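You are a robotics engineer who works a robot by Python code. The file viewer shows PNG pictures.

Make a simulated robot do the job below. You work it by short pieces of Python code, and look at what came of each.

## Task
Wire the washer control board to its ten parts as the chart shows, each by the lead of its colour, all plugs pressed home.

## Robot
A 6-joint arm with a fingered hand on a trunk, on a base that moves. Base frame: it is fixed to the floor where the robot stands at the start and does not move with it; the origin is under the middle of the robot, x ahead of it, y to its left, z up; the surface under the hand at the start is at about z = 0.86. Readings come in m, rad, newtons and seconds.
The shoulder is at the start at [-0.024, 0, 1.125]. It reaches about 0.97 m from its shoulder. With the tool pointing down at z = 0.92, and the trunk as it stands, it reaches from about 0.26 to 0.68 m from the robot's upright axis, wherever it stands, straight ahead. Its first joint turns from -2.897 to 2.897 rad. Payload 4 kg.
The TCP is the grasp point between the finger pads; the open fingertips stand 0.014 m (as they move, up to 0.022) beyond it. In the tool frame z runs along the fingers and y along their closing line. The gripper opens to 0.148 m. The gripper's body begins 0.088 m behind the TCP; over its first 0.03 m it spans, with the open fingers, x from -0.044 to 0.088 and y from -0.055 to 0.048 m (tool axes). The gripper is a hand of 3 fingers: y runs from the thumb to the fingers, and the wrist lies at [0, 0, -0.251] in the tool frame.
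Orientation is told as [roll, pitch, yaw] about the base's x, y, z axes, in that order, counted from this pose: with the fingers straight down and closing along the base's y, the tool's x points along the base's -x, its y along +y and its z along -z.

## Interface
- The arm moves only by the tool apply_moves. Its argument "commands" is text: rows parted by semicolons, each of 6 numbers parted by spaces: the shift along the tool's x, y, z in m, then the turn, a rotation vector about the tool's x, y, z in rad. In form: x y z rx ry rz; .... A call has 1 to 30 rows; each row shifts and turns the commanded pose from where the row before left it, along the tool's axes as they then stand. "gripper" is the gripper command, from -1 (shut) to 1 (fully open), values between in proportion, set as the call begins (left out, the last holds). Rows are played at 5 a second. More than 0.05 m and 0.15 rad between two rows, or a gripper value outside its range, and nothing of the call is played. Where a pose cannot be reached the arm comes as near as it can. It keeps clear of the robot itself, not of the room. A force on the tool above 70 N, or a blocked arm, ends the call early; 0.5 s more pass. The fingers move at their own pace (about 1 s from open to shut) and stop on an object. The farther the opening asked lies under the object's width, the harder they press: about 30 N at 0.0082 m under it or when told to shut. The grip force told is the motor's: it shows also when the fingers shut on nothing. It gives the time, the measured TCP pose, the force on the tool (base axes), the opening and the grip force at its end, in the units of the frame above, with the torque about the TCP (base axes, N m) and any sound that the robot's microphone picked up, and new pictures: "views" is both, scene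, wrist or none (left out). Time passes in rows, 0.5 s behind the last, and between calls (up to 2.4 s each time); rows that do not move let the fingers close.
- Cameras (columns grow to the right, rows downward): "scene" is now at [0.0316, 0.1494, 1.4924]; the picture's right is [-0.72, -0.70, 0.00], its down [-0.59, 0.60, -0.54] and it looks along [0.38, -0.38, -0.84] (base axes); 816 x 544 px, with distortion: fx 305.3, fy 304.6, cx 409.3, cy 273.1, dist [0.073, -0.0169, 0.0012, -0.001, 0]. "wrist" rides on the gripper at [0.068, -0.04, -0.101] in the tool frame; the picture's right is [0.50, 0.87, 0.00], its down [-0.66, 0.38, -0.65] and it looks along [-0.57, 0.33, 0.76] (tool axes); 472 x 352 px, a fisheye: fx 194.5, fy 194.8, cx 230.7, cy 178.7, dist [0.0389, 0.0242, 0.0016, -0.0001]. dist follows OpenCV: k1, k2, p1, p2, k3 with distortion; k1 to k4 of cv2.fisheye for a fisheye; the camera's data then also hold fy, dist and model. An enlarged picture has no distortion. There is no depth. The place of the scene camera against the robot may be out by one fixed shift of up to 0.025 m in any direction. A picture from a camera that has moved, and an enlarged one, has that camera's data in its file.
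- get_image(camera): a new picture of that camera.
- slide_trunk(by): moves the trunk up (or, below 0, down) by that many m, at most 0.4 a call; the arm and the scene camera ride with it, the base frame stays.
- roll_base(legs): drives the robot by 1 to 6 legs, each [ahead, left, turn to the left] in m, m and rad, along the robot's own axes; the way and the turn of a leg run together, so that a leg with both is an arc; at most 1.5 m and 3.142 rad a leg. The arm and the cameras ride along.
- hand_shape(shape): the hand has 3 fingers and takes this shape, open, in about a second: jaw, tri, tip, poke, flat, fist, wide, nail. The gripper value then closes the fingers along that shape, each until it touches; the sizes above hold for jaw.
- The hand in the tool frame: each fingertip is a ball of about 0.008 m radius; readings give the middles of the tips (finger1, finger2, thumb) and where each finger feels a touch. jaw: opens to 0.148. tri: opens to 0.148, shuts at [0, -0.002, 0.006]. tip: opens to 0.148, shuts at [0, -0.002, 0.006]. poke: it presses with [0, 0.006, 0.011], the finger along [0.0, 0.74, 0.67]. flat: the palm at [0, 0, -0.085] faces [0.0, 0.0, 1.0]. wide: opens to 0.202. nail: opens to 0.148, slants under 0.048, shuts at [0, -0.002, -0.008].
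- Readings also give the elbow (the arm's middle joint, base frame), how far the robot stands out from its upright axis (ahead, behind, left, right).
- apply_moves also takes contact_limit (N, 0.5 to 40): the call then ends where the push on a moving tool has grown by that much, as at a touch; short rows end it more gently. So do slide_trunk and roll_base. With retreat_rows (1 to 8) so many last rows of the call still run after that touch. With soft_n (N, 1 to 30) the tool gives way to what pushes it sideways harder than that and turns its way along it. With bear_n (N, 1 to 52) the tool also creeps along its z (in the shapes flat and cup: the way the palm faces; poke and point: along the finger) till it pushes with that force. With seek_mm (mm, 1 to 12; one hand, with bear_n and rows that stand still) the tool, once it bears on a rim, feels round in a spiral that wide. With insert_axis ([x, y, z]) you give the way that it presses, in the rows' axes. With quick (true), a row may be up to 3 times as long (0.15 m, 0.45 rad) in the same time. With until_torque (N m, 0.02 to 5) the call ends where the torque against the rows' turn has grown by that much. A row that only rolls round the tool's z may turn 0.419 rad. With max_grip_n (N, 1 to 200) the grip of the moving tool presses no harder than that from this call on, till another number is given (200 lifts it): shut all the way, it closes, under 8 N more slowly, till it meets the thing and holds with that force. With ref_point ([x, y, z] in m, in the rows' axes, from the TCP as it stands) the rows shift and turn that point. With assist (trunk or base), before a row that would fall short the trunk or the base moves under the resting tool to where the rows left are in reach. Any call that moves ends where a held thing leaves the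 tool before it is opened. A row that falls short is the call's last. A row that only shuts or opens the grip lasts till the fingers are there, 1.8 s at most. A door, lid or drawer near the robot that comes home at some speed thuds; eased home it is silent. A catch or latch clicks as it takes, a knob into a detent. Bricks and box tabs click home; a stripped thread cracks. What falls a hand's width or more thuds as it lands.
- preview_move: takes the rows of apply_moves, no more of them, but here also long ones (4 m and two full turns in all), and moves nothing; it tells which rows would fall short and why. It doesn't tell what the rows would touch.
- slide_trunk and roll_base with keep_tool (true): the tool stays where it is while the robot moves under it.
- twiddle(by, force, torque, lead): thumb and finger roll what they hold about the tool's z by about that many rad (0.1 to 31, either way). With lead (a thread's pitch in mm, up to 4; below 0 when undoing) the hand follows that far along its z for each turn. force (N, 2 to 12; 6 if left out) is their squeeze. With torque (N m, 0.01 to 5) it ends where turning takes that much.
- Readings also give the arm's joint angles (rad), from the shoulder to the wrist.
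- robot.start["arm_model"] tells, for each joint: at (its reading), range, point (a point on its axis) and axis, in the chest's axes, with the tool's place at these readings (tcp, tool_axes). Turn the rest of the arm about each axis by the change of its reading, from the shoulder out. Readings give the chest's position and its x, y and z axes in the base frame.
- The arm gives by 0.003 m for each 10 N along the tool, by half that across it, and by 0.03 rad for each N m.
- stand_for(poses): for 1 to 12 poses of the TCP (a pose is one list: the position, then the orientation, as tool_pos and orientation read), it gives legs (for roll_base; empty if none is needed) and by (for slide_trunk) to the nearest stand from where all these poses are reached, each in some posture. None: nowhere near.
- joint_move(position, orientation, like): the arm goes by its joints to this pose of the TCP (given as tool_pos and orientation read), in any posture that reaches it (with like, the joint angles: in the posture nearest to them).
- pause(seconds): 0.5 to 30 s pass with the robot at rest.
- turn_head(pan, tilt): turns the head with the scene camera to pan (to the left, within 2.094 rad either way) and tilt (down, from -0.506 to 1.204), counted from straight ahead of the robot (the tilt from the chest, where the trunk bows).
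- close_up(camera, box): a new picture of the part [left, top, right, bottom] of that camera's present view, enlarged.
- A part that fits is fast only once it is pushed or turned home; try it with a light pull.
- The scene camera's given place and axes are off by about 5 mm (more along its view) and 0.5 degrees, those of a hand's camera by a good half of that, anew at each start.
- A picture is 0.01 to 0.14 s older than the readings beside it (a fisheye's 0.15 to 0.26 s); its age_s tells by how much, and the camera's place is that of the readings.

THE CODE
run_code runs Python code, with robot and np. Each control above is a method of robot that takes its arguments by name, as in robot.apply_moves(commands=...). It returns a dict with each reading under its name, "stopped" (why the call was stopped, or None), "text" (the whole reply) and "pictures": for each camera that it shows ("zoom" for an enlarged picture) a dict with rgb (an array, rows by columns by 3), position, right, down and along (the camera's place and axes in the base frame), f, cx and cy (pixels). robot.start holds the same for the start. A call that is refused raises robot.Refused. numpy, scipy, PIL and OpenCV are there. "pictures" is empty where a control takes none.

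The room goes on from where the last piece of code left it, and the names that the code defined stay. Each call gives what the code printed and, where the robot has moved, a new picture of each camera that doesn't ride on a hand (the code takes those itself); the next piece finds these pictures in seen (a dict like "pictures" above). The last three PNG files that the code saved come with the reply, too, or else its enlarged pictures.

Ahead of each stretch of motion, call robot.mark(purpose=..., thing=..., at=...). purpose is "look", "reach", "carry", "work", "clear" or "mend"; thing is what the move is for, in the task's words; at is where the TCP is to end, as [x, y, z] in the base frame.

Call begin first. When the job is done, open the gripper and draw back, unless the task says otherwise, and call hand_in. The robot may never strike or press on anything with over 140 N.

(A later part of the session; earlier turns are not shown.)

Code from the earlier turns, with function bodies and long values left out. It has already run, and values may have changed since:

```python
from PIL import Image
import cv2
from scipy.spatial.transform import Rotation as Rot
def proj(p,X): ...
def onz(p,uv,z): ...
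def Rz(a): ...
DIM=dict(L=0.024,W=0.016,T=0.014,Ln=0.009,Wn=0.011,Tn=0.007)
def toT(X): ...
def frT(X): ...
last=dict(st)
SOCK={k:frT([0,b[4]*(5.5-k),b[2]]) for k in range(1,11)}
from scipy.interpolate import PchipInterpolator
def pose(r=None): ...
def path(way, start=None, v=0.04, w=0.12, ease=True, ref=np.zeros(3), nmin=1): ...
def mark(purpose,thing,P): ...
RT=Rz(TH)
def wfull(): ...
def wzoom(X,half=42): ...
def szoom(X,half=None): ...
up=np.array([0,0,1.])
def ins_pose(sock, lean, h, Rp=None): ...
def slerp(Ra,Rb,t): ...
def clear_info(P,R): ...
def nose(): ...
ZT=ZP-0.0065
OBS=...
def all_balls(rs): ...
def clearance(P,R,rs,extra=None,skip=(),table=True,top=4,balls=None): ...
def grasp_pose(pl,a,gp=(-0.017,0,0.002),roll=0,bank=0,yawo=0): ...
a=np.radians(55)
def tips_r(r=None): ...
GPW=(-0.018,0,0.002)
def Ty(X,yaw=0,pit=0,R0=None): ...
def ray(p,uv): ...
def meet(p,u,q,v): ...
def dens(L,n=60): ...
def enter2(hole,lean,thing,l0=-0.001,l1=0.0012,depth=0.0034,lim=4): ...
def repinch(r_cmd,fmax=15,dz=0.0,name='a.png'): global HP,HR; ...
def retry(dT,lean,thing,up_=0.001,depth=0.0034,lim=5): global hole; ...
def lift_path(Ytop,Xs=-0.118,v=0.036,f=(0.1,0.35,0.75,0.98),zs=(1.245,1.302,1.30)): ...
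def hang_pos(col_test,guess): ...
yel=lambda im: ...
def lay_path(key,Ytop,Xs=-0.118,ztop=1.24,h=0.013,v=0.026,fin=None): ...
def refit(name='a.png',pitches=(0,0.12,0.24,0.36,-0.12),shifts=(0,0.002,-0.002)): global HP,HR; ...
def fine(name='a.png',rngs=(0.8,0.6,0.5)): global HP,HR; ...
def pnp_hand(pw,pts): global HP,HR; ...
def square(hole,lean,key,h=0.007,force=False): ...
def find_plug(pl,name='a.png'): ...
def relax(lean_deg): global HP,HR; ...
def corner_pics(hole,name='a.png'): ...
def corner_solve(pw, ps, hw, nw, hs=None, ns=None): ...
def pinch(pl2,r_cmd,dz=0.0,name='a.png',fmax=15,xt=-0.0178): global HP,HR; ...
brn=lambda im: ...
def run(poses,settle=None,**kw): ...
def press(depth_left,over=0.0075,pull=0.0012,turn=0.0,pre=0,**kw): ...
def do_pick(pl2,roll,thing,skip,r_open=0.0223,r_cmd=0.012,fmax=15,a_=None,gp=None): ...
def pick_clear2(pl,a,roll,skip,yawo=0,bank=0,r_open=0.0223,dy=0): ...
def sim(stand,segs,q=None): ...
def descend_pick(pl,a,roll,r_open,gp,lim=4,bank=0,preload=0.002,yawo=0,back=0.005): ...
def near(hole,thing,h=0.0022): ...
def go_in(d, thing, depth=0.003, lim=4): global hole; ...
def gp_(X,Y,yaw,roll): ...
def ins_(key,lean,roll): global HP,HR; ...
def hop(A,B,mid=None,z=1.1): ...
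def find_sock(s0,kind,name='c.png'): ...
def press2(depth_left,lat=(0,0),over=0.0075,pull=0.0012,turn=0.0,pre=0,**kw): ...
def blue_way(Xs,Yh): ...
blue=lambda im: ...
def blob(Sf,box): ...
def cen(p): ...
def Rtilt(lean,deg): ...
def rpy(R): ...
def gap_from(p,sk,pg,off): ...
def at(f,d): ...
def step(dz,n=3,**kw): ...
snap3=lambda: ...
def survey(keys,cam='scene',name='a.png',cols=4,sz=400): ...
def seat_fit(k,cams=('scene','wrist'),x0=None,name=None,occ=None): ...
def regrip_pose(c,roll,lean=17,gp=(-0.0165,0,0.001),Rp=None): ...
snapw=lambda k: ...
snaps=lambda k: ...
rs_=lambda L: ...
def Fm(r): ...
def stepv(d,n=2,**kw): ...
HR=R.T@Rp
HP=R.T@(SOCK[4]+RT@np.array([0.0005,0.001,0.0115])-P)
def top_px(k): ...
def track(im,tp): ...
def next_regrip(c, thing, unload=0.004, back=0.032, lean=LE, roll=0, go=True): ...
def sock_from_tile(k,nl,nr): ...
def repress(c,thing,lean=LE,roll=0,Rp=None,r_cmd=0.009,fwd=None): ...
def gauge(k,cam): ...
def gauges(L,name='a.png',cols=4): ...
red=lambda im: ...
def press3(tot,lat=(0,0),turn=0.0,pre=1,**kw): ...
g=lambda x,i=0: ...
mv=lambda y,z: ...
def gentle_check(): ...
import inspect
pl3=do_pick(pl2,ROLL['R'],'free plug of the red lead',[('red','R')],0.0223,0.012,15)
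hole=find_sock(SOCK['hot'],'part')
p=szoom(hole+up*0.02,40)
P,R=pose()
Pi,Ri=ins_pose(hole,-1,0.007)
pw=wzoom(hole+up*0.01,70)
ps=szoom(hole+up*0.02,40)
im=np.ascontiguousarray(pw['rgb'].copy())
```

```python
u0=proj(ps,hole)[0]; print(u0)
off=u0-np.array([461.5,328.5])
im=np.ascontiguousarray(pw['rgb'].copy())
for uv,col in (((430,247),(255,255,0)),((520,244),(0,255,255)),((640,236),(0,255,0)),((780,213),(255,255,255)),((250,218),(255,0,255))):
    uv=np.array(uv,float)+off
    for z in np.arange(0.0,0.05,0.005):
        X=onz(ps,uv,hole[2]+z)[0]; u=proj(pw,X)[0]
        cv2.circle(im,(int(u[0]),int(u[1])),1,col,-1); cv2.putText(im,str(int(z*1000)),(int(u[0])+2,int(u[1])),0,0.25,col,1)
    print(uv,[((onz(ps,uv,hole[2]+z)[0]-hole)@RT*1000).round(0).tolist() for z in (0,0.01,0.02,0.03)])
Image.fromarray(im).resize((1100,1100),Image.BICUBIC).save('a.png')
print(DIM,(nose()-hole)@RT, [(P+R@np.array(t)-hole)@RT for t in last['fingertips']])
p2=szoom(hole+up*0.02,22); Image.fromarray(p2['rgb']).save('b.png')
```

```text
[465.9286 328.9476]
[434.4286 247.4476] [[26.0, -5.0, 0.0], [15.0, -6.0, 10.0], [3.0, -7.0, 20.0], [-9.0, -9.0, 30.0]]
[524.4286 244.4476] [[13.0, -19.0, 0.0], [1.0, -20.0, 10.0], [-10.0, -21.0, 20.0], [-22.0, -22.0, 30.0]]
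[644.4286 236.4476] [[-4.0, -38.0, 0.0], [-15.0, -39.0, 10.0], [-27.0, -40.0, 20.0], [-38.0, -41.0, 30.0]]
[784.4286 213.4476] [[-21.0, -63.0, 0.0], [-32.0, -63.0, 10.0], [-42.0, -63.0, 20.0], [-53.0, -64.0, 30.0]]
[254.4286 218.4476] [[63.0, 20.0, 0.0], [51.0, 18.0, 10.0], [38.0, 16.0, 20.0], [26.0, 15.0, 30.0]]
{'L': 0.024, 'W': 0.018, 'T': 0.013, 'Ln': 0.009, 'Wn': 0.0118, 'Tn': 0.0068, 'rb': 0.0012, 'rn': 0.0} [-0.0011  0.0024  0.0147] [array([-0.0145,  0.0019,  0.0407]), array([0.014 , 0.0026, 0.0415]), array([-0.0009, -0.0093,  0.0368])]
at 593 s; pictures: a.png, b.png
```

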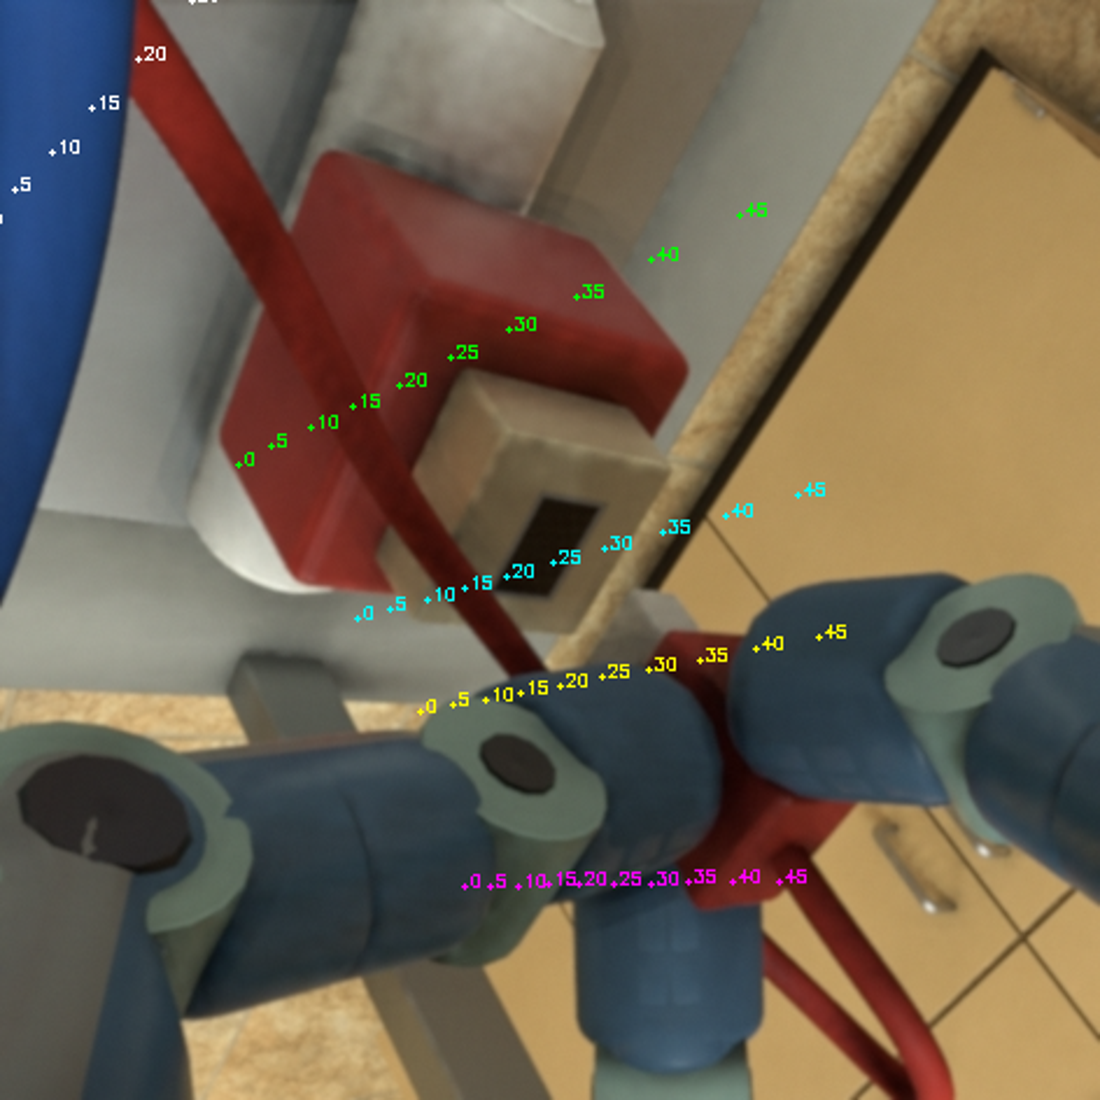

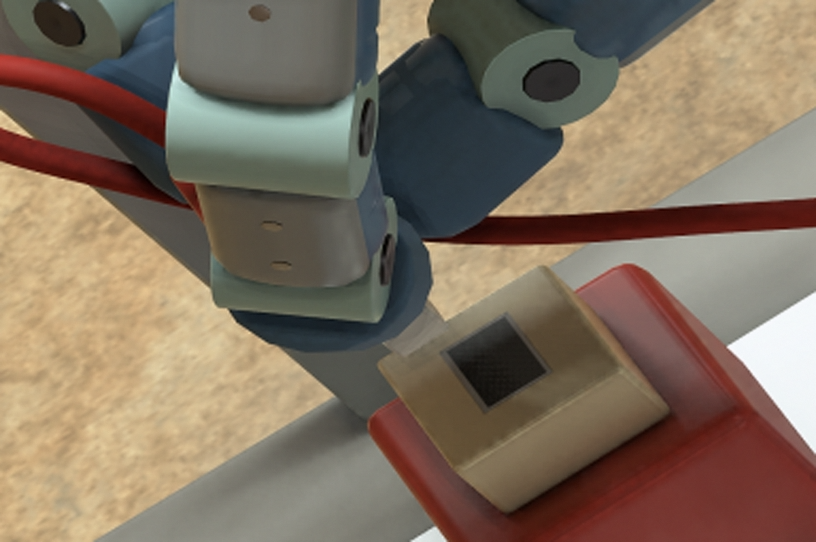

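```python
mark('carry','free plug of the red lead',ins_pose(hole,-1,-0.009)[0])
hole=square(hole,-1,'hot',h=0.0075)
ps=szoom(hole+up*0.012,22); Image.fromarray(ps['rgb']).save('b.png')
```

```text
turn 0.071
t 593.9 stop None T [0.1539 0.4417 0.9635] F [0.6, 0.3, 0.1] M [-0.02, 0.01, 0.02] gap 0.0183 gf 15.0
    {'mean force': [-0.21, 0.21, -0.44], 'fingertips': [[0.0139, 0.004, 0.0041], [-0.0146, 0.0046, 0.0041], [0.0004, -0.0076, 0.001]], 'touch': [[0.009, 0.0038, 0.0038], [-0.0089, 0.0039, 0.0037], [-0.0004, -0.0021, 0.0047]], 'joint angles': [-0.098, 0.939, 0.0, 0.939, 0.737, 1.15, -1.822], "joints allow a turn about the tool's z of": [4.712, -1.047], 'stops so far': 1}
fine [ 0.0002  0.0002 -0.0006 -0.0259  0.0362  0.0128] fit 0.032 score 30 lean 36.8
   tip [-0.0171 -0.0139  0.002 ] touch [-0.0174 -0.009   0.0024]
   tip [-0.0182  0.0146  0.0018] touch [-0.0179  0.0089  0.0026]
   tip [-0.013  -0.0004  0.0133] touch [-0.0133  0.0004  0.0067]
socket shift [-0.0009 -0.0031  0.    ] yaw -0.001 fit 0.037 | free [ 0.0002 -0.0014 -0.0014] 0.012 [8 8 8 8] | nose-hole [0.0021 0.001  0.0087]
at 594 s; pictures: scene, a.png, c.png, b.png
```

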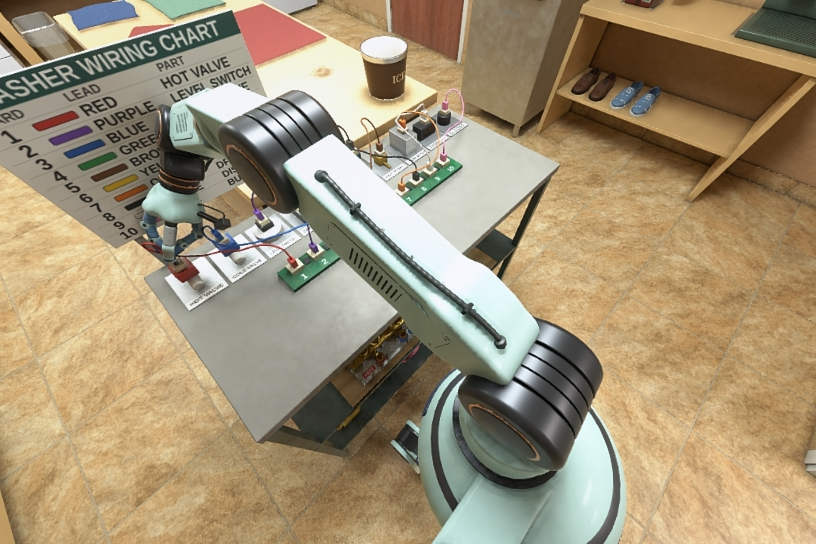

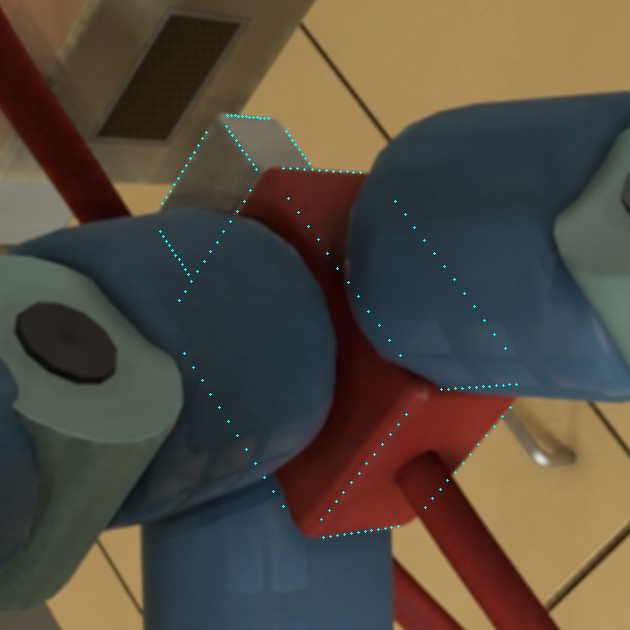

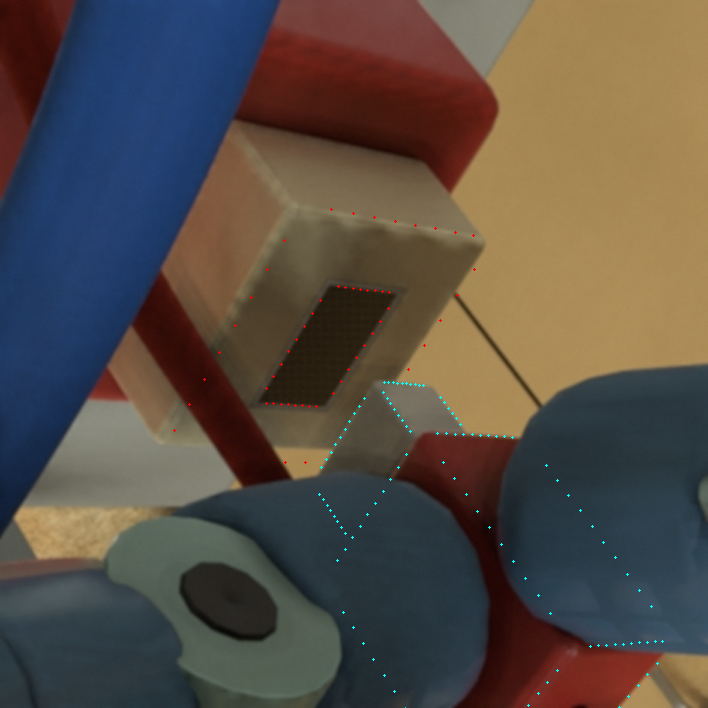

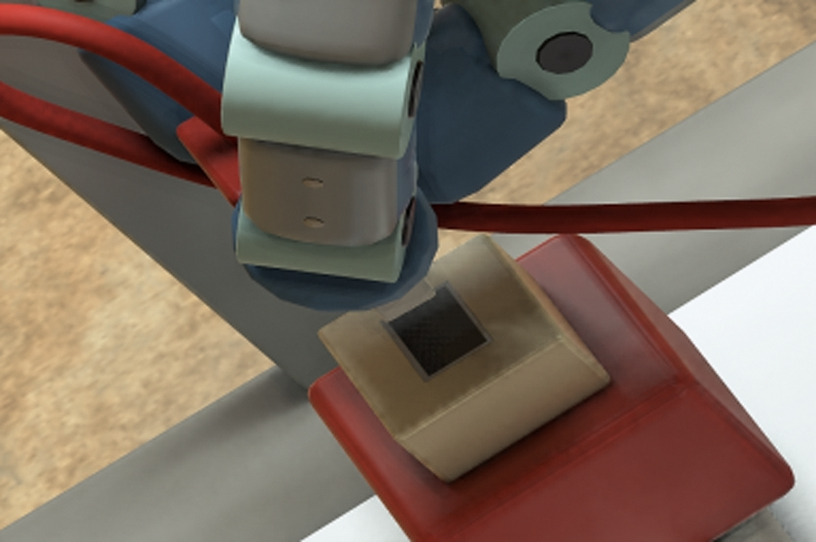

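```python
pw,ps=near(hole,'free plug of the red lead',h=0.0025)
```

```text
t 594.9 stop None T [0.152  0.4411 0.9577] F [-1.0, 0.1, 0.7] M [-0.02, 0.03, 0.02] gap 0.0157 gf 14.4
    {'mean force': [0.16, 0.14, -0.05], 'fingertips': [[0.0145, 0.0024, 0.0056], [-0.0137, 0.0013, 0.0048], [0.0004, -0.0076, 0.001]], 'touch': [[0.0085, 0.0027, 0.0051], [-0.009, 0.0023, 0.0054], [-0.0002, -0.0022, 0.0042]], 'joint angles': [-0.098, 0.937, 0.0, 0.96, 0.74, 1.134, -1.834], "joints allow a turn about the tool's z of": [4.712, -1.047], 'stops so far': 1}
[0.0002 0.0003 0.0029]
at 595 s; pictures: scene, a.png
```

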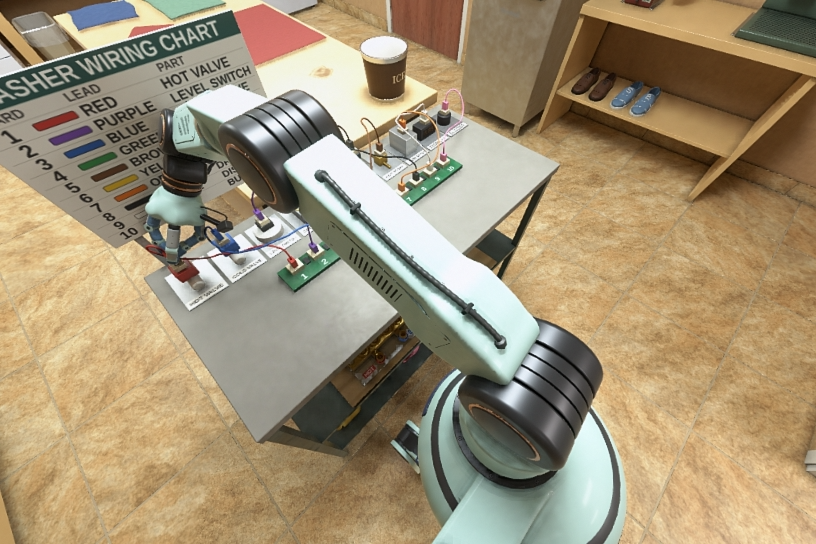

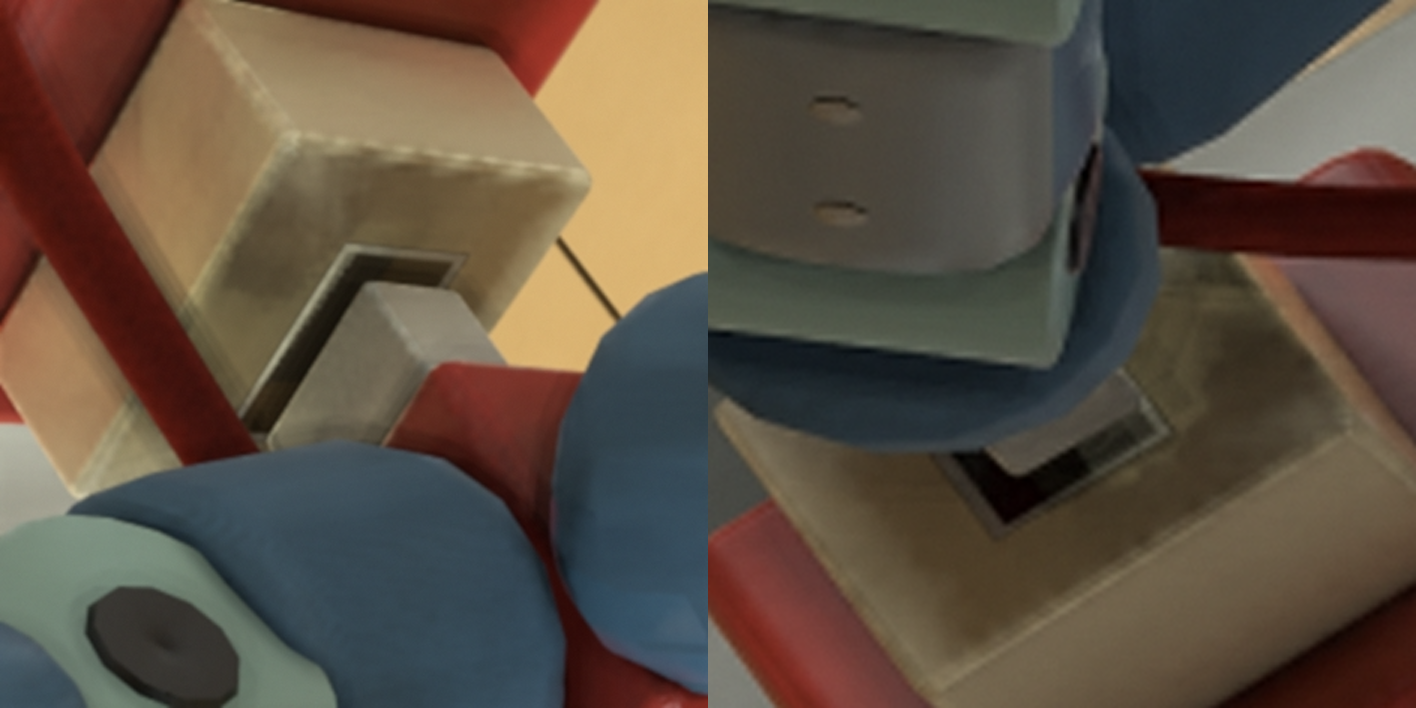

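```python
d=corner_solve(pw,ps,(403.5,256.5),(413,287),(1083,475),(1077,435))
d1=corner_solve(pw,ps,(351,252),(368,283),(1160,427),(1140,393))
d2=corner_solve(pw,ps,(456,261),(458,291),(1006,523),(1014,477))
# cable line: planes from the two views
def plane(p,u1,u2):
    A=onz(p,np.array([u1,u2],float),hole[2]); n=np.cross(A[0]-p['position'],A[1]-p['position']); n/=np.linalg.norm(n); return n,p['position']
hs=onz(ps,(np.array([[1083,475]])-[708,0])*271/708+[272,135],hole[2])[0]; hw=onz(pw,np.array([[403.5,256.5]])/1.5,hole[2])[0]; print((hs-hw)@RT)
n1,c1=plane(pw,np.array([62,220])/1.5,np.array([220,455])/1.5)
n2,c2=plane(ps,(np.array([1160,207])-[708,0])*271/708+[272,135],(np.array([1410,220])-[708,0])*271/708+[272,135]); c2=c2-(hs-hw)
dv=np.cross(n1,n2); dv/=np.linalg.norm(dv); c0=hw+RT[:,0]*0.0066
X=np.linalg.solve(np.array([n1,n2,dv]),[n1@c1,n2@c2,dv@c0]); print('cable',(X-c0)@RT*1000,dv@RT)
```

```text
wrist [2.0453 2.2078 0.    ] scene [ 2.7411 -0.8993  0.    ] height 2.6435394736073694 -> [-0.1575 -1.2492  2.6435]
wrist [1.9956 2.6562 0.    ] scene [ 2.9069 -0.2206  0.    ] height 2.580698989858835 -> [-0.0622 -0.5836  2.5807]
wrist [2.0971 1.7223 0.    ] scene [ 2.576  -1.5728  0.    ] height 2.6694362249853105 -> [-0.2167 -1.9091  2.6694]
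[0.0019 0.0022 0.    ]
cable [ 6.278  -6.9741  5.2675] [0.5947 0.7514 0.286 ]
at 595 s; pictures: none, as the robot has not moved
```

```python
p=robot.close_up(camera='scene',box=[125,195,335,305])['pictures']['zoom']; Image.fromarray(p['rgb']).resize((1632,int(p['rgb'].shape[0]*1632/p['rgb'].shape[1])),Image.BICUBIC).save('c.png')
Wf=wfull(); Image.fromarray(Wf['rgb']).resize((1416,1056),Image.BICUBIC).save('b.png')
fine('a.png')
```

```text
fine [ 0.0012  0.      0.0002  0.0129 -0.0052 -0.0158] fit 0.024 score 33 lean 37.2
   tip [-0.0159 -0.0147  0.0025] touch [-0.0167 -0.0087  0.0025]
   tip [-0.017   0.0135  0.0038] touch [-0.0169  0.0088  0.0026]
   tip [-0.0141 -0.0005  0.0132] touch [-0.0148  0.0001  0.0069]
at 595 s; pictures: c.png, b.png, a.png
```

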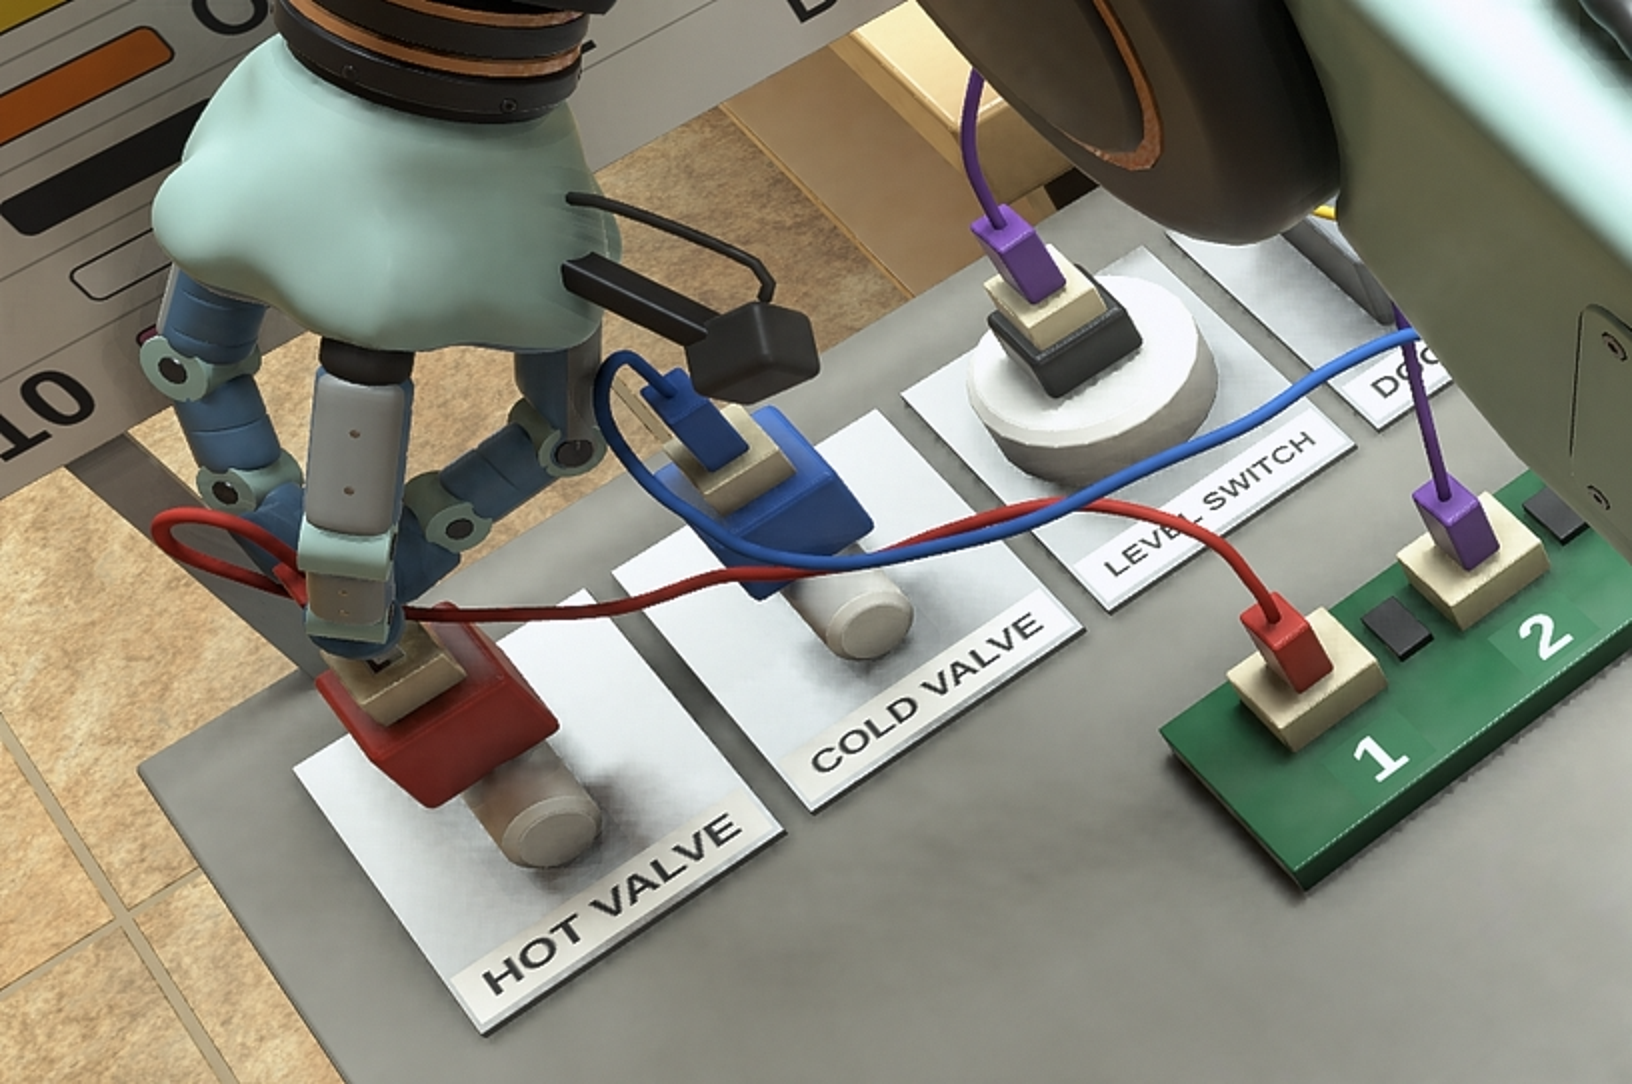

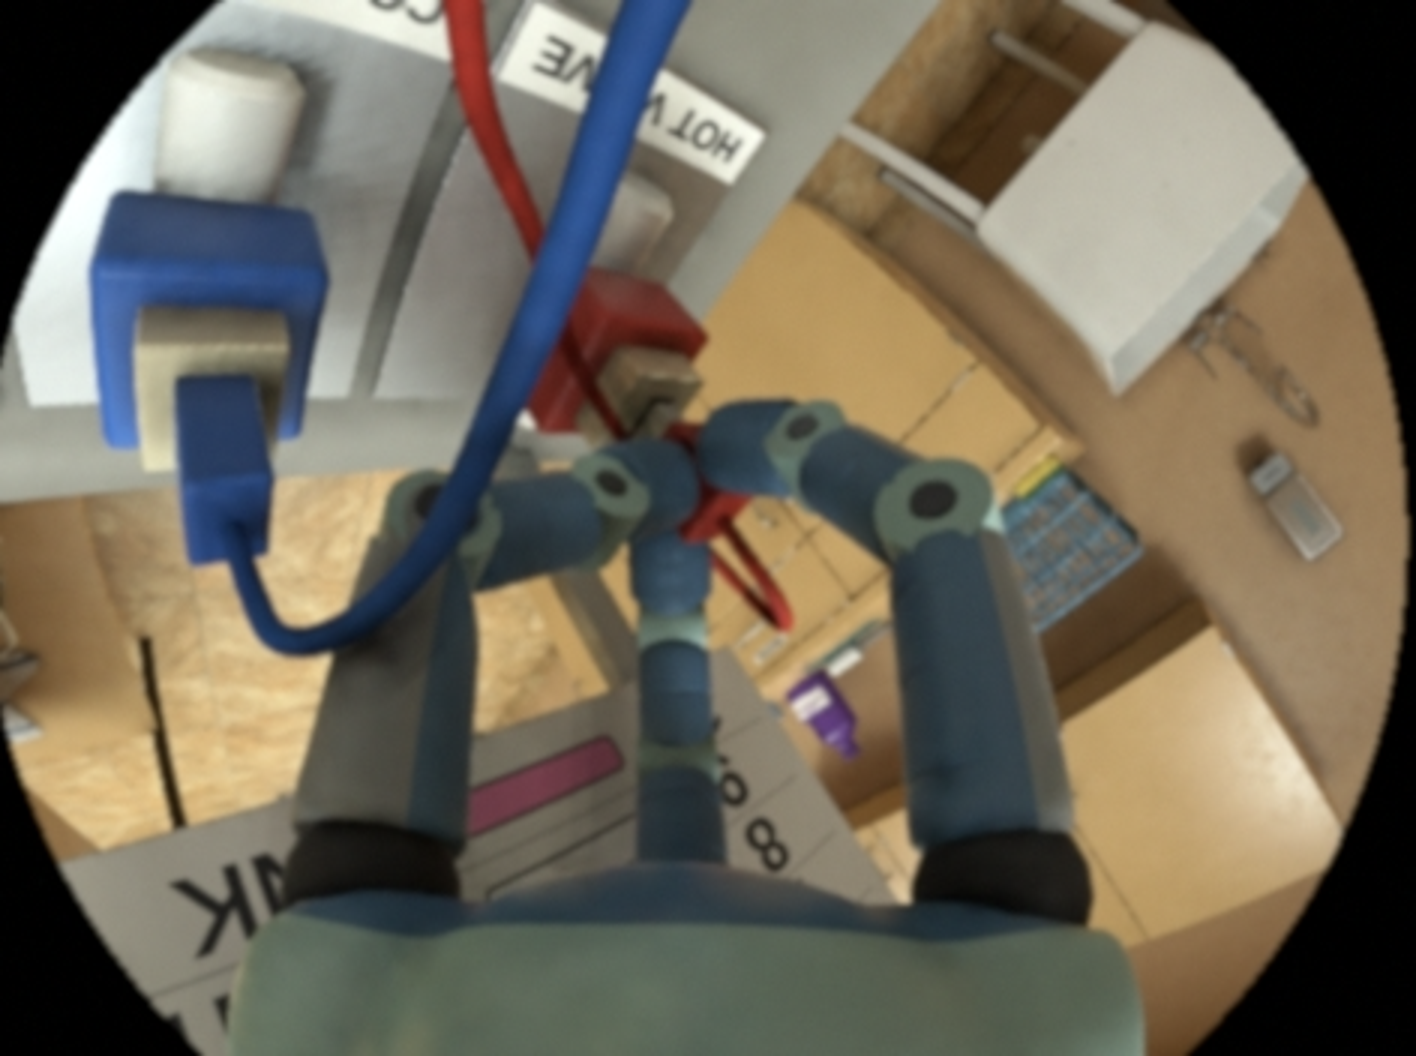

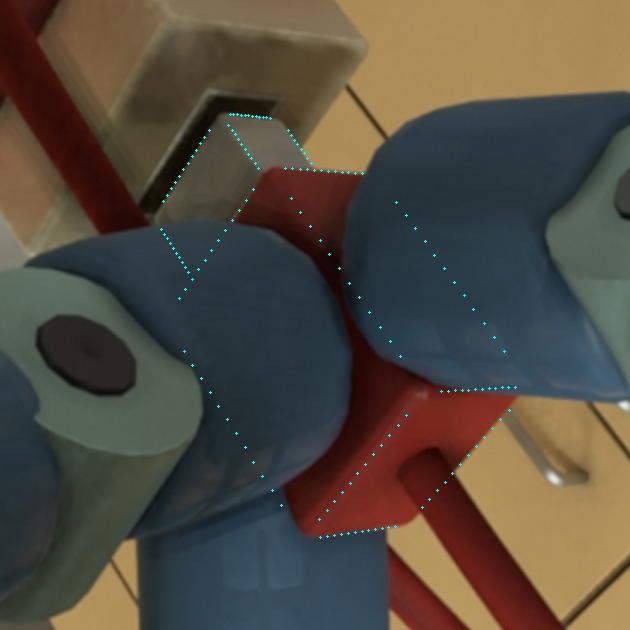

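```python
print(OBS['chart'],OBS['poleL'],OBS['poleR'])
rs=tips_r(); B=all_balls(rs)
for h in (0.01,-0.009):
    Pi,Ri=ins_pose(hole,1,h); print(toT(Pi),clearance(Pi,Ri,rs,top=4)); clear_info(Pi,Ri)
print(B[80:].round(3))
def rpy(R):
    R0=np.diag([-1.,1,-1]); return Rot.from_matrix(R@R0.T).as_euler('xyz').tolist()
print(rpy(pose()[1]),last['orientation'])
Pi,Ri=ins_pose(hole,1,0.0)
r=robot.stand_for(poses=[Pi.tolist()+rpy(Ri)]); print(r['text'])
```

```text
((0.222, 0.09, 0.965), (0.24, 0.515, 1.3)) ((0.228, 0.468, 0.85), (0.24, 0.482, 1.0)) ((0.228, 0.12, 0.85), (0.24, 0.135, 1.0))
[0.1525 0.4572 0.9663] [(18.0, 'chart', 9), (24.0, 'hot_s', 76), (25.8, 'poleL', 9), (35.2, 'hot', 73)]
  wrist [0.1601 0.6087 1.1663] cam [0.2252 0.5516 1.0219] maxX fingers 0.204 low 0.950 tilt 37.2
[0.1525 0.4572 0.9473] [(5.1, 'hot_s', 76), (16.3, 'hot', 73), (18.0, 'chart', 9), (24.3, 'poleL', 9)]
  wrist [0.1601 0.6087 1.1473] cam [0.2252 0.5516 1.0029] maxX fingers 0.204 low 0.931 tilt 37.2
[[-0.023  0.013 -0.108  0.022]
 [-0.023  0.013 -0.125  0.022]
 [ 0.    -0.026 -0.108  0.022]
 [ 0.    -0.026 -0.125  0.022]
 [ 0.     0.    -0.14   0.04 ]
 [ 0.     0.    -0.17   0.04 ]
 [ 0.     0.    -0.2    0.04 ]
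 [ 0.     0.    -0.251  0.056]
 [ 0.073 -0.042 -0.105  0.017]]
[0.6780000000000002, -0.03799999999999959, -0.256] [0.678, -0.038, -0.256]
legs: [[0.15, 0.6, 0.0]]
by: 0.0
at 595 s; pictures: scene
```

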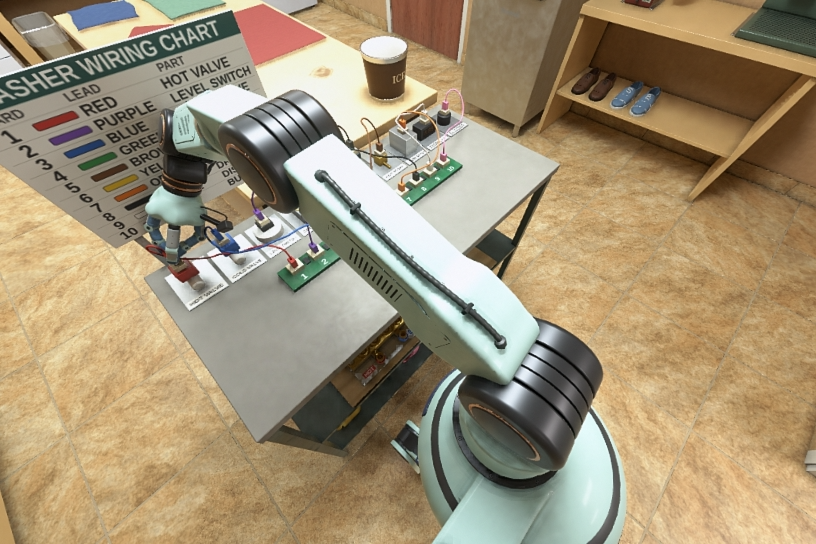

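```python
from scipy.optimize import least_squares
import time
pz=robot.close_up(camera='scene',box=[125,195,335,305])['pictures']['zoom']; sc=1632/pz['rgb'].shape[1]; print(pz['rgb'].shape,sc)
obs_s=np.array([(1268,600),(1235,560),(1180,522),(1100,503),(1000,515),(900,550),(740,575),(620,605),(500,615),(420,612),(270,586),(200,562),(160,530),(190,514),(250,530)])/sc
Wf=wfull(); obs_w=np.array([(465,10),(480,110),(520,210),(570,340),(620,430),(730,570),(785,620),(760,565)])/3
pzc=dict(pz); 
try: print(proj(pzc,np.array([SOCK[1]+up*0.024,hole,SOCK['cold']+up*0.024,SOCK[2]+up*0.024]))*sc)
except Exception as e: print(e)
```

```text
(542, 816, 3) 2.0
[[1288.5912  646.6441]
 [ 378.7044  679.4995]
 [ 671.6152  415.2277]
 [1464.171   523.4317]]
at 595 s; pictures: 1639_zoom.png
```

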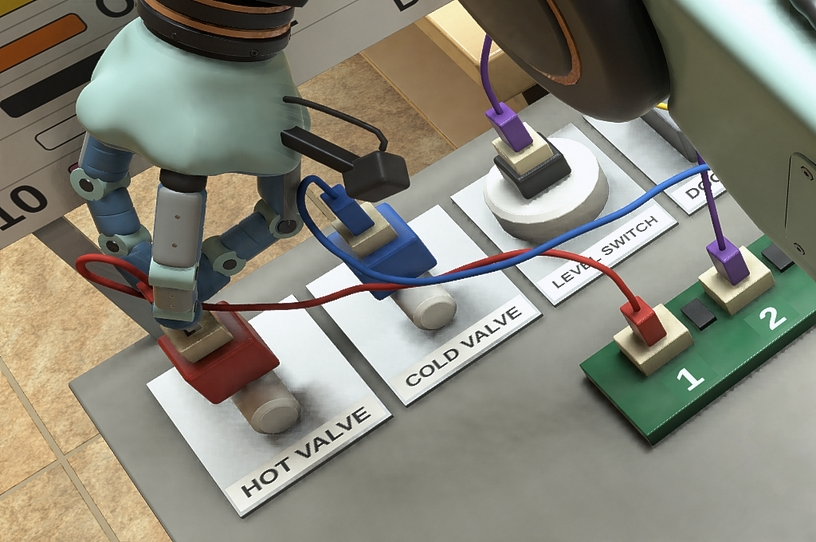

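```python
K=np.array([SOCK[1]+up*0.0245,hole,SOCK['cold']+up*0.0245,SOCK[2]+up*0.0245]); Ku=np.array([(1270,612),(383,652),(665,385),(1445,497)])/2
def camd(x): return dict(pz,position=np.array(pz['position'])+x)
o=least_squares(lambda x:np.r_[(proj(camd(x),K)-Ku).ravel(),x*50],np.zeros(3)); pzc=camd(o.x); print(o.x,o.fun.round(1))
N=26
def rod_pts(w,Lc,A):
    ds=Lc/N; Rs=Rot.from_rotvec(w).as_matrix(); R_=A[1]; X=[A[0]]
    for i in range(N):
        R_=R_@Rs[i]; X.append(X[-1]+R_[:,2]*ds)
    return np.array(X),R_@Rs[N]
def rod_res(w,Lc,A,Bp,g,tq,gj=0.7):
    w=w.reshape(-1,3); ds=Lc/N; X,Re=rod_pts(w,Lc,A); wt=np.ones(N+1); wt[[0,-1]]=2
    k=w*np.sqrt(np.array([1,1,gj])/ds*wt[:,None])
    return np.r_[k.ravel(),np.sqrt(2*g*ds*(X[1:,2]-0.5)),(X[-1]-Bp[0])*3000,Rot.from_matrix(Bp[1].T@Re).as_rotvec()*100]
def rod_jac(w,Lc,A,Bp,g,tq,gj=0.7):
    w=w.reshape(-1,3); ds=Lc/N; Rs=Rot.from_rotvec(w).as_matrix(); R_=A[1]; X=[A[0]]; Ax=[]
    for i in range(N+1):
        th=np.linalg.norm(w[i]); Kx=np.array([[0,-w[i,2],w[i,1]],[w[i,2],0,-w[i,0]],[-w[i,1],w[i,0],0]])
        Jl=np.eye(3)+(0.5-th**2/24)*Kx+(1/6-th**2/120)*Kx@Kx; Ax.append(R_@Jl); R_=R_@Rs[i]
        if i<N: X.append(X[-1]+R_[:,2]*ds)
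    X=np.array(X); wt=np.ones(N+1); wt[[0,-1]]=2; n=3*(N+1); J=np.zeros((n+N+6,n)); J[:n]=np.diag(np.sqrt(np.array([1,1,gj])/ds*wt[:,None]).ravel()); s=np.sqrt(2*g*ds*(X[1:,2]-0.5))
    for i in range(N+1):
        for c in range(3):
            ax=Ax[i][:,c]
            if i<N:
                dX=np.cross(ax,X[i+1:]-X[i]); J[n+i:n+N,3*i+c]=g*ds*dX[:,2]/s[i:]; J[n+N:n+N+3,3*i+c]=dX[-1]*3000
            J[n+N+3:,3*i+c]=Bp[1].T@ax*100
    return J
from scipy.optimize import minimize
def rod_solve(w0,Lc,A,Bp,g):
    w=w0.ravel().copy()
    for it in range(150):
        r_=rod_res(w,Lc,A,Bp,g,0); J=rod_jac(w,Lc,A,Bp,g,0); dw=-np.linalg.lstsq(J,r_,rcond=None)[0]; m=abs(dw).max(); w+=dw*min(0.6,0.15/m)
        if m<2e-5: break
    return w.reshape(-1,3)
def endB(P_,R_,tw):
    Rp=R_@HR; e=P_+R_@HP-Rp[:,0]*DIM['L']; return e,np.stack([Rp[:,1],Rp[:,2],Rp[:,0]],1)@Rz(tw)
A_=(SOCK[1]+up*0.0245,RT.copy())
# first guess from a hand-drawn curve
G=np.array([toT(A_[0]),(0.0,0.272,0.935),(0.03,0.305,0.96),(0.08,0.36,0.95),(0.158,0.44,0.934),(0.18,0.47,0.945),(0.185,0.48,0.975),(0.165,0.462,0.992),(0.153,0.448,0.978),toT(endB(*pose(),0)[0])]); G=np.array([frT(x) for x in G])
s=np.r_[0,np.cumsum(np.linalg.norm(np.diff(G,axis=0),axis=1))]; print(s[-1]); Xg=PchipInterpolator(s,G)(np.linspace(0,s[-1],N+1)); Tg=np.diff(Xg,axis=0); Tg/=np.linalg.norm(Tg,axis=1)[:,None]; Tg=np.r_[Tg,[endB(*pose(),0)[1][:,2]]]
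R_=A_[1]; w0=[]
for t in Tg:
    tl=R_.T@t; ax=np.cross([0,0,1],tl); an=np.arctan2(np.linalg.norm(ax),tl[2]); v=ax/max(np.linalg.norm(ax),1e-9)*an; w0.append(v); R_=R_@Rot.from_rotvec(v).as_matrix()
w0=np.array(w0); tw0=Rot.from_matrix(endB(*pose(),0)[1].T@R_).as_rotvec()[2]; print('tw0',tw0)
def misfit(X):
    Xs=PchipInterpolator(np.arange(N+1),X)(np.linspace(0,N,300)); us=proj(pzc,Xs); uw=proj(Wf,Xs[120:])
    return np.r_[[np.linalg.norm(us-u,axis=1).min()/2.3 for u in obs_s],[np.linalg.norm(uw-u,axis=1).min()/1.8 for u in obs_w]]
def cab(X,P_,R_):
    # cable's nearest pass by the plug's axis: signed offset, height over the nose tip
    Xs=PchipInterpolator(np.arange(N+1),X)(np.linspace(0,N*0.8,400)); Rp=R_@HR; n_=P_+R_@HP+Rp[:,0]*DIM['Ln']; L_=(Xs-n_)@Rp; i=np.hypot(L_[:,1],L_[:,2]).argmin(); d=L_[min(i+1,399)]-L_[i-1]
    return np.array([(L_[i,1]*d[2]-L_[i,2]*d[1])/np.hypot(d[1],d[2]),-L_[i,0]])*1000
t0=time.time(); res=[]
for Lc in (0.37,0.40):
  for g in (200,1500):
    for dt in (-1.5,0,1.5):
        Bp=endB(*pose(),tw0+dt); w=w0.copy(); w[:,2]+=dt/(N+1); 
        w=rod_solve(w,Lc,A_,Bp,g); X,_=rod_pts(w,Lc,A_); m=misfit(X); res.append((np.sqrt((m**2).mean()),Lc,g,dt,w)); print(Lc,g,dt,'rms %.1f'%res[-1][0],cab(X,*pose()).round(1),'twist %.2f'%w[:,2].sum(),'top %.3f'%X[:,2].max())
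print(time.time()-t0)
```

```text
[-0.0166  0.0087  0.0075] [ 0.7  1.6 -1.1 -2.4  0.8  1.6 -0.4 -0.8 -0.8  0.4  0.4]
0.40421598023334715
tw0 1.7424488830633131
0.37 200 -1.5 rms 39.8 [ 0.9 99.5] twist 5.06 top 1.055
0.37 200 0 rms 42.3 [-1.  99.7] twist -5.89 top 1.054
0.37 200 1.5 rms 42.2 [-0.7 99.5] twist -4.42 top 1.055
0.37 1500 -1.5 rms 34.8 [ 7.  90.2] twist 4.38 top 1.025
0.37 1500 0 rms 41.6 [-9.4 84.2] twist -4.72 top 1.013
0.37 1500 1.5 rms 43.5 [-6.2 92.2] twist -3.90 top 1.028
0.4 200 -1.5 rms 40.8 [  0.3 107.4] twist 5.05 top 1.073
0.4 200 0 rms 43.6 [ -0.3 107.6] twist -5.88 top 1.072
0.4 200 1.5 rms 43.4 [ -0.2 107.4] twist -4.41 top 1.072
0.4 1500 -1.5 rms 39.0 [10.8 79.3] twist 3.43 top 1.010
0.4 1500 0 rms 39.5 [-11.5  74.1] twist -3.71 top 1.003
0.4 1500 1.5 rms 42.6 [-9.6 82.5] twist -3.10 top 1.011
6.205276727676392
at 595 s; pictures: none, as the robot has not moved
```

```python
Bp=endB(*pose(),tw0)
def shape_res(x):
    w=x[:-1].reshape(-1,3); X,Re=rod_pts(w,x[-1],A_); c=cab(X,*pose())
    return np.r_[misfit(X)*1.0,(X[-1]-Bp[0])*2000,Rot.from_matrix(Bp[1].T@Re).as_rotvec()[:2]*30,w[:,:2].ravel()*1.0,np.diff(w[:,:2],axis=0).ravel()*3,w[:,2]*30,(abs(c[0])-9.0)*1,(c[1]-2.7)*1,(x[-1]-0.39)*20]
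o=least_squares(shape_res,np.r_[w0.ravel(),0.40],max_nfev=40); wf=o.x[:-1].reshape(-1,3); Lf=o.x[-1]; Xf,Ref=rod_pts(wf,Lf,A_); print(Lf,misfit(Xf).round(1),cab(Xf,*pose())); print(np.array([toT(x) for x in Xf]).round(3))
twf=Rot.from_matrix(endB(*pose(),0)[1].T@Ref).as_rotvec()[2]
def rod_el(wr,Bp,w=None):
    w=(wr if w is None else w).ravel().copy(); ds=Lf/N; wt=np.ones(N+1); wt[[0,-1]]=2; k0=(wr*np.sqrt(np.array([1,1,0.7])/ds*wt[:,None])).ravel()
    for it in range(100):
        r_=rod_res(w,Lf,A_,Bp,1e-6,0); r_[:len(k0)]-=k0; J=rod_jac(w,Lf,A_,Bp,1e-6,0); dw=-np.linalg.lstsq(J,r_,rcond=None)[0]; m=abs(dw).max(); w+=dw*min(0.8,0.15/m)
        if m<2e-5: break
    return w.reshape(-1,3)
P,R=pose(); n0=nose()
def moved(d,rv):
    Rd=Rot.from_rotvec(RT@np.array(rv,float)).as_matrix(); return n0+RT@np.array(d,float)+Rd@(P-n0),Rd@R
for nm,d,rv in (('0',(0,0,0),(0,0,0)),('x',(0.01,0,0),(0,0,0)),('y',(0,0.01,0),(0,0,0)),('z',(0,0,0.01),(0,0,0)),('rx',(0,0,0),(0.1,0,0)),('ry',(0,0,0),(0,0.1,0)),('rz',(0,0,0),(0,0,0.1))):
    P_,R_=moved(d,rv); w=rod_el(wf,endB(P_,R_,twf)); X,_=rod_pts(w,Lf,A_); print(nm,cab(X,P_,R_).round(1))
```

```text
0.39579490344380763 [0.6 0.1 0.3 0.3 0.5 0.5 0.4 0.3 0.3 0.5 0.2 1.2 1.3 1.3 0.6 0.4 0.7 0.4 0.3 0.3 1.2 0.4 0.6] [-9.2195  2.746 ]
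[[-0.     0.27   0.911]
 [ 0.003  0.269  0.926]
 [ 0.009  0.272  0.94 ]
 [ 0.017  0.279  0.951]
 [ 0.026  0.289  0.957]
 [ 0.035  0.301  0.959]
 [ 0.043  0.314  0.958]
 [ 0.051  0.327  0.955]
 [ 0.059  0.34   0.952]
 [ 0.069  0.351  0.949]
 [ 0.079  0.361  0.946]
 [ 0.091  0.371  0.942]
 [ 0.101  0.381  0.937]
 [ 0.111  0.391  0.932]
 [ 0.121  0.402  0.93 ]
 [ 0.132  0.413  0.928]
 [ 0.142  0.424  0.928]
 [ 0.152  0.436  0.93 ]
 [ 0.162  0.446  0.934]
 [ 0.171  0.456  0.941]
 [ 0.177  0.464  0.953]
 [ 0.177  0.472  0.966]
 [ 0.174  0.476  0.98 ]
 [ 0.164  0.47   0.991]
 [ 0.155  0.458  0.99 ]
 [ 0.152  0.449  0.978]
 [ 0.152  0.449  0.962]]
0 [-9.3  2.9]
x [-8.5  5.2]
y [-10.1   6.1]
z [-9.1  2.1]
rx [-9.8  3.6]
ry [-9.8  2.4]
rz [-7.8  2.9]
at 595 s; pictures: none, as the robot has not moved
```

```python
Lc=0.396; ds=Lc/N; wt=np.ones(N+1); wt[[0,-1]]=2; ks=(np.array([1,1,0.7])/ds*wt[:,None]).ravel()
HB=all_balls(tips_r()); HB=HB[::2]
PB=np.array([np.r_[HP+HR@np.array([x,y,0]),r_] for x,y,r_ in ((-0.017,0.003,0.0068),(-0.017,-0.003,0.0068),(-0.006,0.003,0.0068),(-0.006,-0.003,0.0068),(0.0055,0.0025,0.0036),(0.0055,-0.0025,0.0036))])
HB=np.r_[HB,PB]
def fk(w):
    Rs=Rot.from_rotvec(w).as_matrix(); R_=A_[1]; X=[A_[0]]; Ax=[]
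    for i in range(N+1):
        Kx=np.array([[0,-w[i,2],w[i,1]],[w[i,2],0,-w[i,0]],[-w[i,1],w[i,0],0]]); Ax.append(R_@(np.eye(3)+0.49*Kx+Kx@Kx/6)); R_=R_@Rs[i]
        if i<N: X.append(X[-1]+R_[:,2]*ds)
    X=np.array(X); Ax=np.array(Ax); D=X[:,None,:]-X[None,:,:]
    J=np.cross(Ax.transpose(0,2,1)[None],D[:,:,None,:])*(np.arange(N+1)[:,None]>np.arange(N+1)[None])[:,:,None,None]
    return X,R_,Ax,J.reshape(N+1,-1,3).transpose(0,2,1)
def pstep(w,P_,R_,tw,ky,g,its=25):
    Bp=endB(P_,R_,tw); C=P_+HB[:,:3]@R_.T; wp=w.ravel().copy(); x=wp.copy()
    for it in range(its):
        X,Re,Ax,J=fk(x.reshape(-1,3)); d=x-wp; fw=ky/np.sqrt(d**2+(0.002 if it>1 else 0.02)**2)
        H=np.diag(ks+fw+5); gr=ks*x+fw*d+g*ds*J[:,2].sum(0)
        Je=np.r_[J[-1]*3000,(Bp[1].T@Ax.transpose(1,0,2).reshape(3,-1))*100]; re=np.r_[(X[-1]-Bp[0])*3000,Rot.from_matrix(Bp[1].T@Re).as_rotvec()*100]
        Xm=np.r_[X[:-1],(X[:-2]*2+X[1:-1])/3,(X[:-2]+X[1:-1]*2)/3]; Jm=np.r_[J[:-1],(J[:-2]*2+J[1:-1])/3,(J[:-2]+J[1:-1]*2)/3]
        D=Xm[:,None]-C[None]; dist=np.linalg.norm(D,axis=2); pen=dist-HB[:,3]-0.0016; rowsJ=[Je]; rr=[re]
        for i,j in zip(*np.where(pen<0)): rowsJ.append((D[i,j]/dist[i,j]@Jm[i]*1200)[None]); rr.append([pen[i,j]*1200])
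        for i in np.where(X[:,2]<ZT+0.002)[0]: rowsJ.append(J[i,2][None]*600); rr.append([(X[i,2]-ZT-0.002)*600])
        Je=np.vstack(rowsJ); re=np.concatenate(rr); dx=-np.linalg.solve(H+Je.T@Je,gr+Je.T@re); m=abs(dx).max(); x+=dx*min(0.8,0.08/m)
        if m<3e-4: break
    return x.reshape(-1,3),fk(x.reshape(-1,3))[0]
Pp,Rp_=grasp_pose(pl3,a,gp=GPW,roll=0); Rp_=Rz(pl3[3])@HR.T; Pp=pl3[:3]-Rp_@HP
Pi,Ri=pose(); carry=path([(Pp+up*0.025,Rp_)]+[(frT(X),slerp(Rp_,Ri,t)) for X,t in [([-0.13,0.04,0.98],0.15),([-0.06,0.29,1.04],0.55),([0.09,0.425,1.03],0.92)]]+[(Pi+up*0.03,Ri),(Pi,Ri)],start=(Pp,Rp_),v=0.006,w=0.03,ease=False)
def init():
    e=endB(Pp,Rp_,0); G=np.array([A_[0],A_[0]+up*0.02,frT((-0.01,0.24,0.96)),frT((-0.06,0.1,0.91)),e[0]-e[1][:,2]*0.03,e[0]]); s=np.r_[0,np.cumsum(np.linalg.norm(np.diff(G,axis=0),axis=1))]
    Tg=np.diff(PchipInterpolator(s,G)(np.linspace(0,s[-1],N+1)),axis=0); Tg/=np.linalg.norm(Tg,axis=1)[:,None]; Tg=np.r_[Tg,[e[1][:,2]]]; R_=A_[1]; w=[]
    for t in Tg:
        tl=R_.T@t; ax=np.cross([0,0,1],tl); v=ax/max(np.linalg.norm(ax),1e-9)*np.arctan2(np.linalg.norm(ax),tl[2]); w.append(v); R_=R_@Rot.from_rotvec(v).as_matrix()
    return np.array(w),Rot.from_matrix(e[1].T@R_).as_rotvec()[2]
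wi,twi=init(); t0=time.time(); sims={}
for ky in (5,15,40):
  for g in (500,2500):
    w,X=pstep(wi,Pp,Rp_,twi,0.1,g,60)
    for P_,R_ in carry: w,X=pstep(w,P_,R_,twi,ky,g,12)
    sims[ky,g]=w; print(ky,g,'rms %.1f'%np.sqrt((misfit(X)**2).mean()),cab(X,Pi,Ri).round(1),'top %.3f'%X[:,2].max(),round(time.time()-t0))
```

```text
5 500 rms 29.9 [38.1 57.8] top 0.997 4
5 2500 rms 23.8 [ 40.8 -15.5] top 0.984 8
15 500 rms 6.7 [ 0.6 -7.8] top 0.988 12
15 2500 rms 23.9 [ 24.5 -14.8] top 0.978 16
40 500 rms 7.9 [-0.2 -9.4] top 0.990 19
40 2500 rms 18.8 [ 7.2 -3. ] top 0.974 24
at 595 s; pictures: none, as the robot has not moved
```

```python
t0=time.time()
for ky in (10,15,25,40):
  for g in (50,200,400):
    w,X=pstep(wi,Pp,Rp_,twi,0.1,g,60)
    for P_,R_ in carry: w,X=pstep(w,P_,R_,twi,ky,g,12)
    sims[ky,g]=w; print(ky,g,'rms %.1f'%np.sqrt((misfit(X)**2).mean()),cab(X,Pi,Ri).round(1),'top %.3f'%X[:,2].max(),round(time.time()-t0))
```

```text
10 50 rms 5.1 [-12.3  -1.2] top 0.990 3
10 200 rms 5.2 [-6.6 -3.5] top 0.989 7
10 400 rms 6.3 [-0.3 -6.1] top 0.988 11
15 50 rms 5.1 [-8.7 -1.3] top 0.991 14
15 200 rms 5.5 [-5.3 -3.5] top 0.990 18
15 400 rms 6.2 [-1.2 -6.3] top 0.988 22
25 50 rms 5.8 [-5.9 -1.1] top 0.992 26
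25 200 rms 6.1 [-3.9 -3.6] top 0.991 30
25 400 rms 6.6 [-1.5 -6.8] top 0.989 33
40 50 rms 6.7 [-3.8 -0.9] top 0.995 35
40 200 rms 7.0 [-2.4 -3.6] top 0.993 39
40 400 rms 7.5 [-0.9 -7.5] top 0.991 43
at 595 s; pictures: none, as the robot has not moved
```

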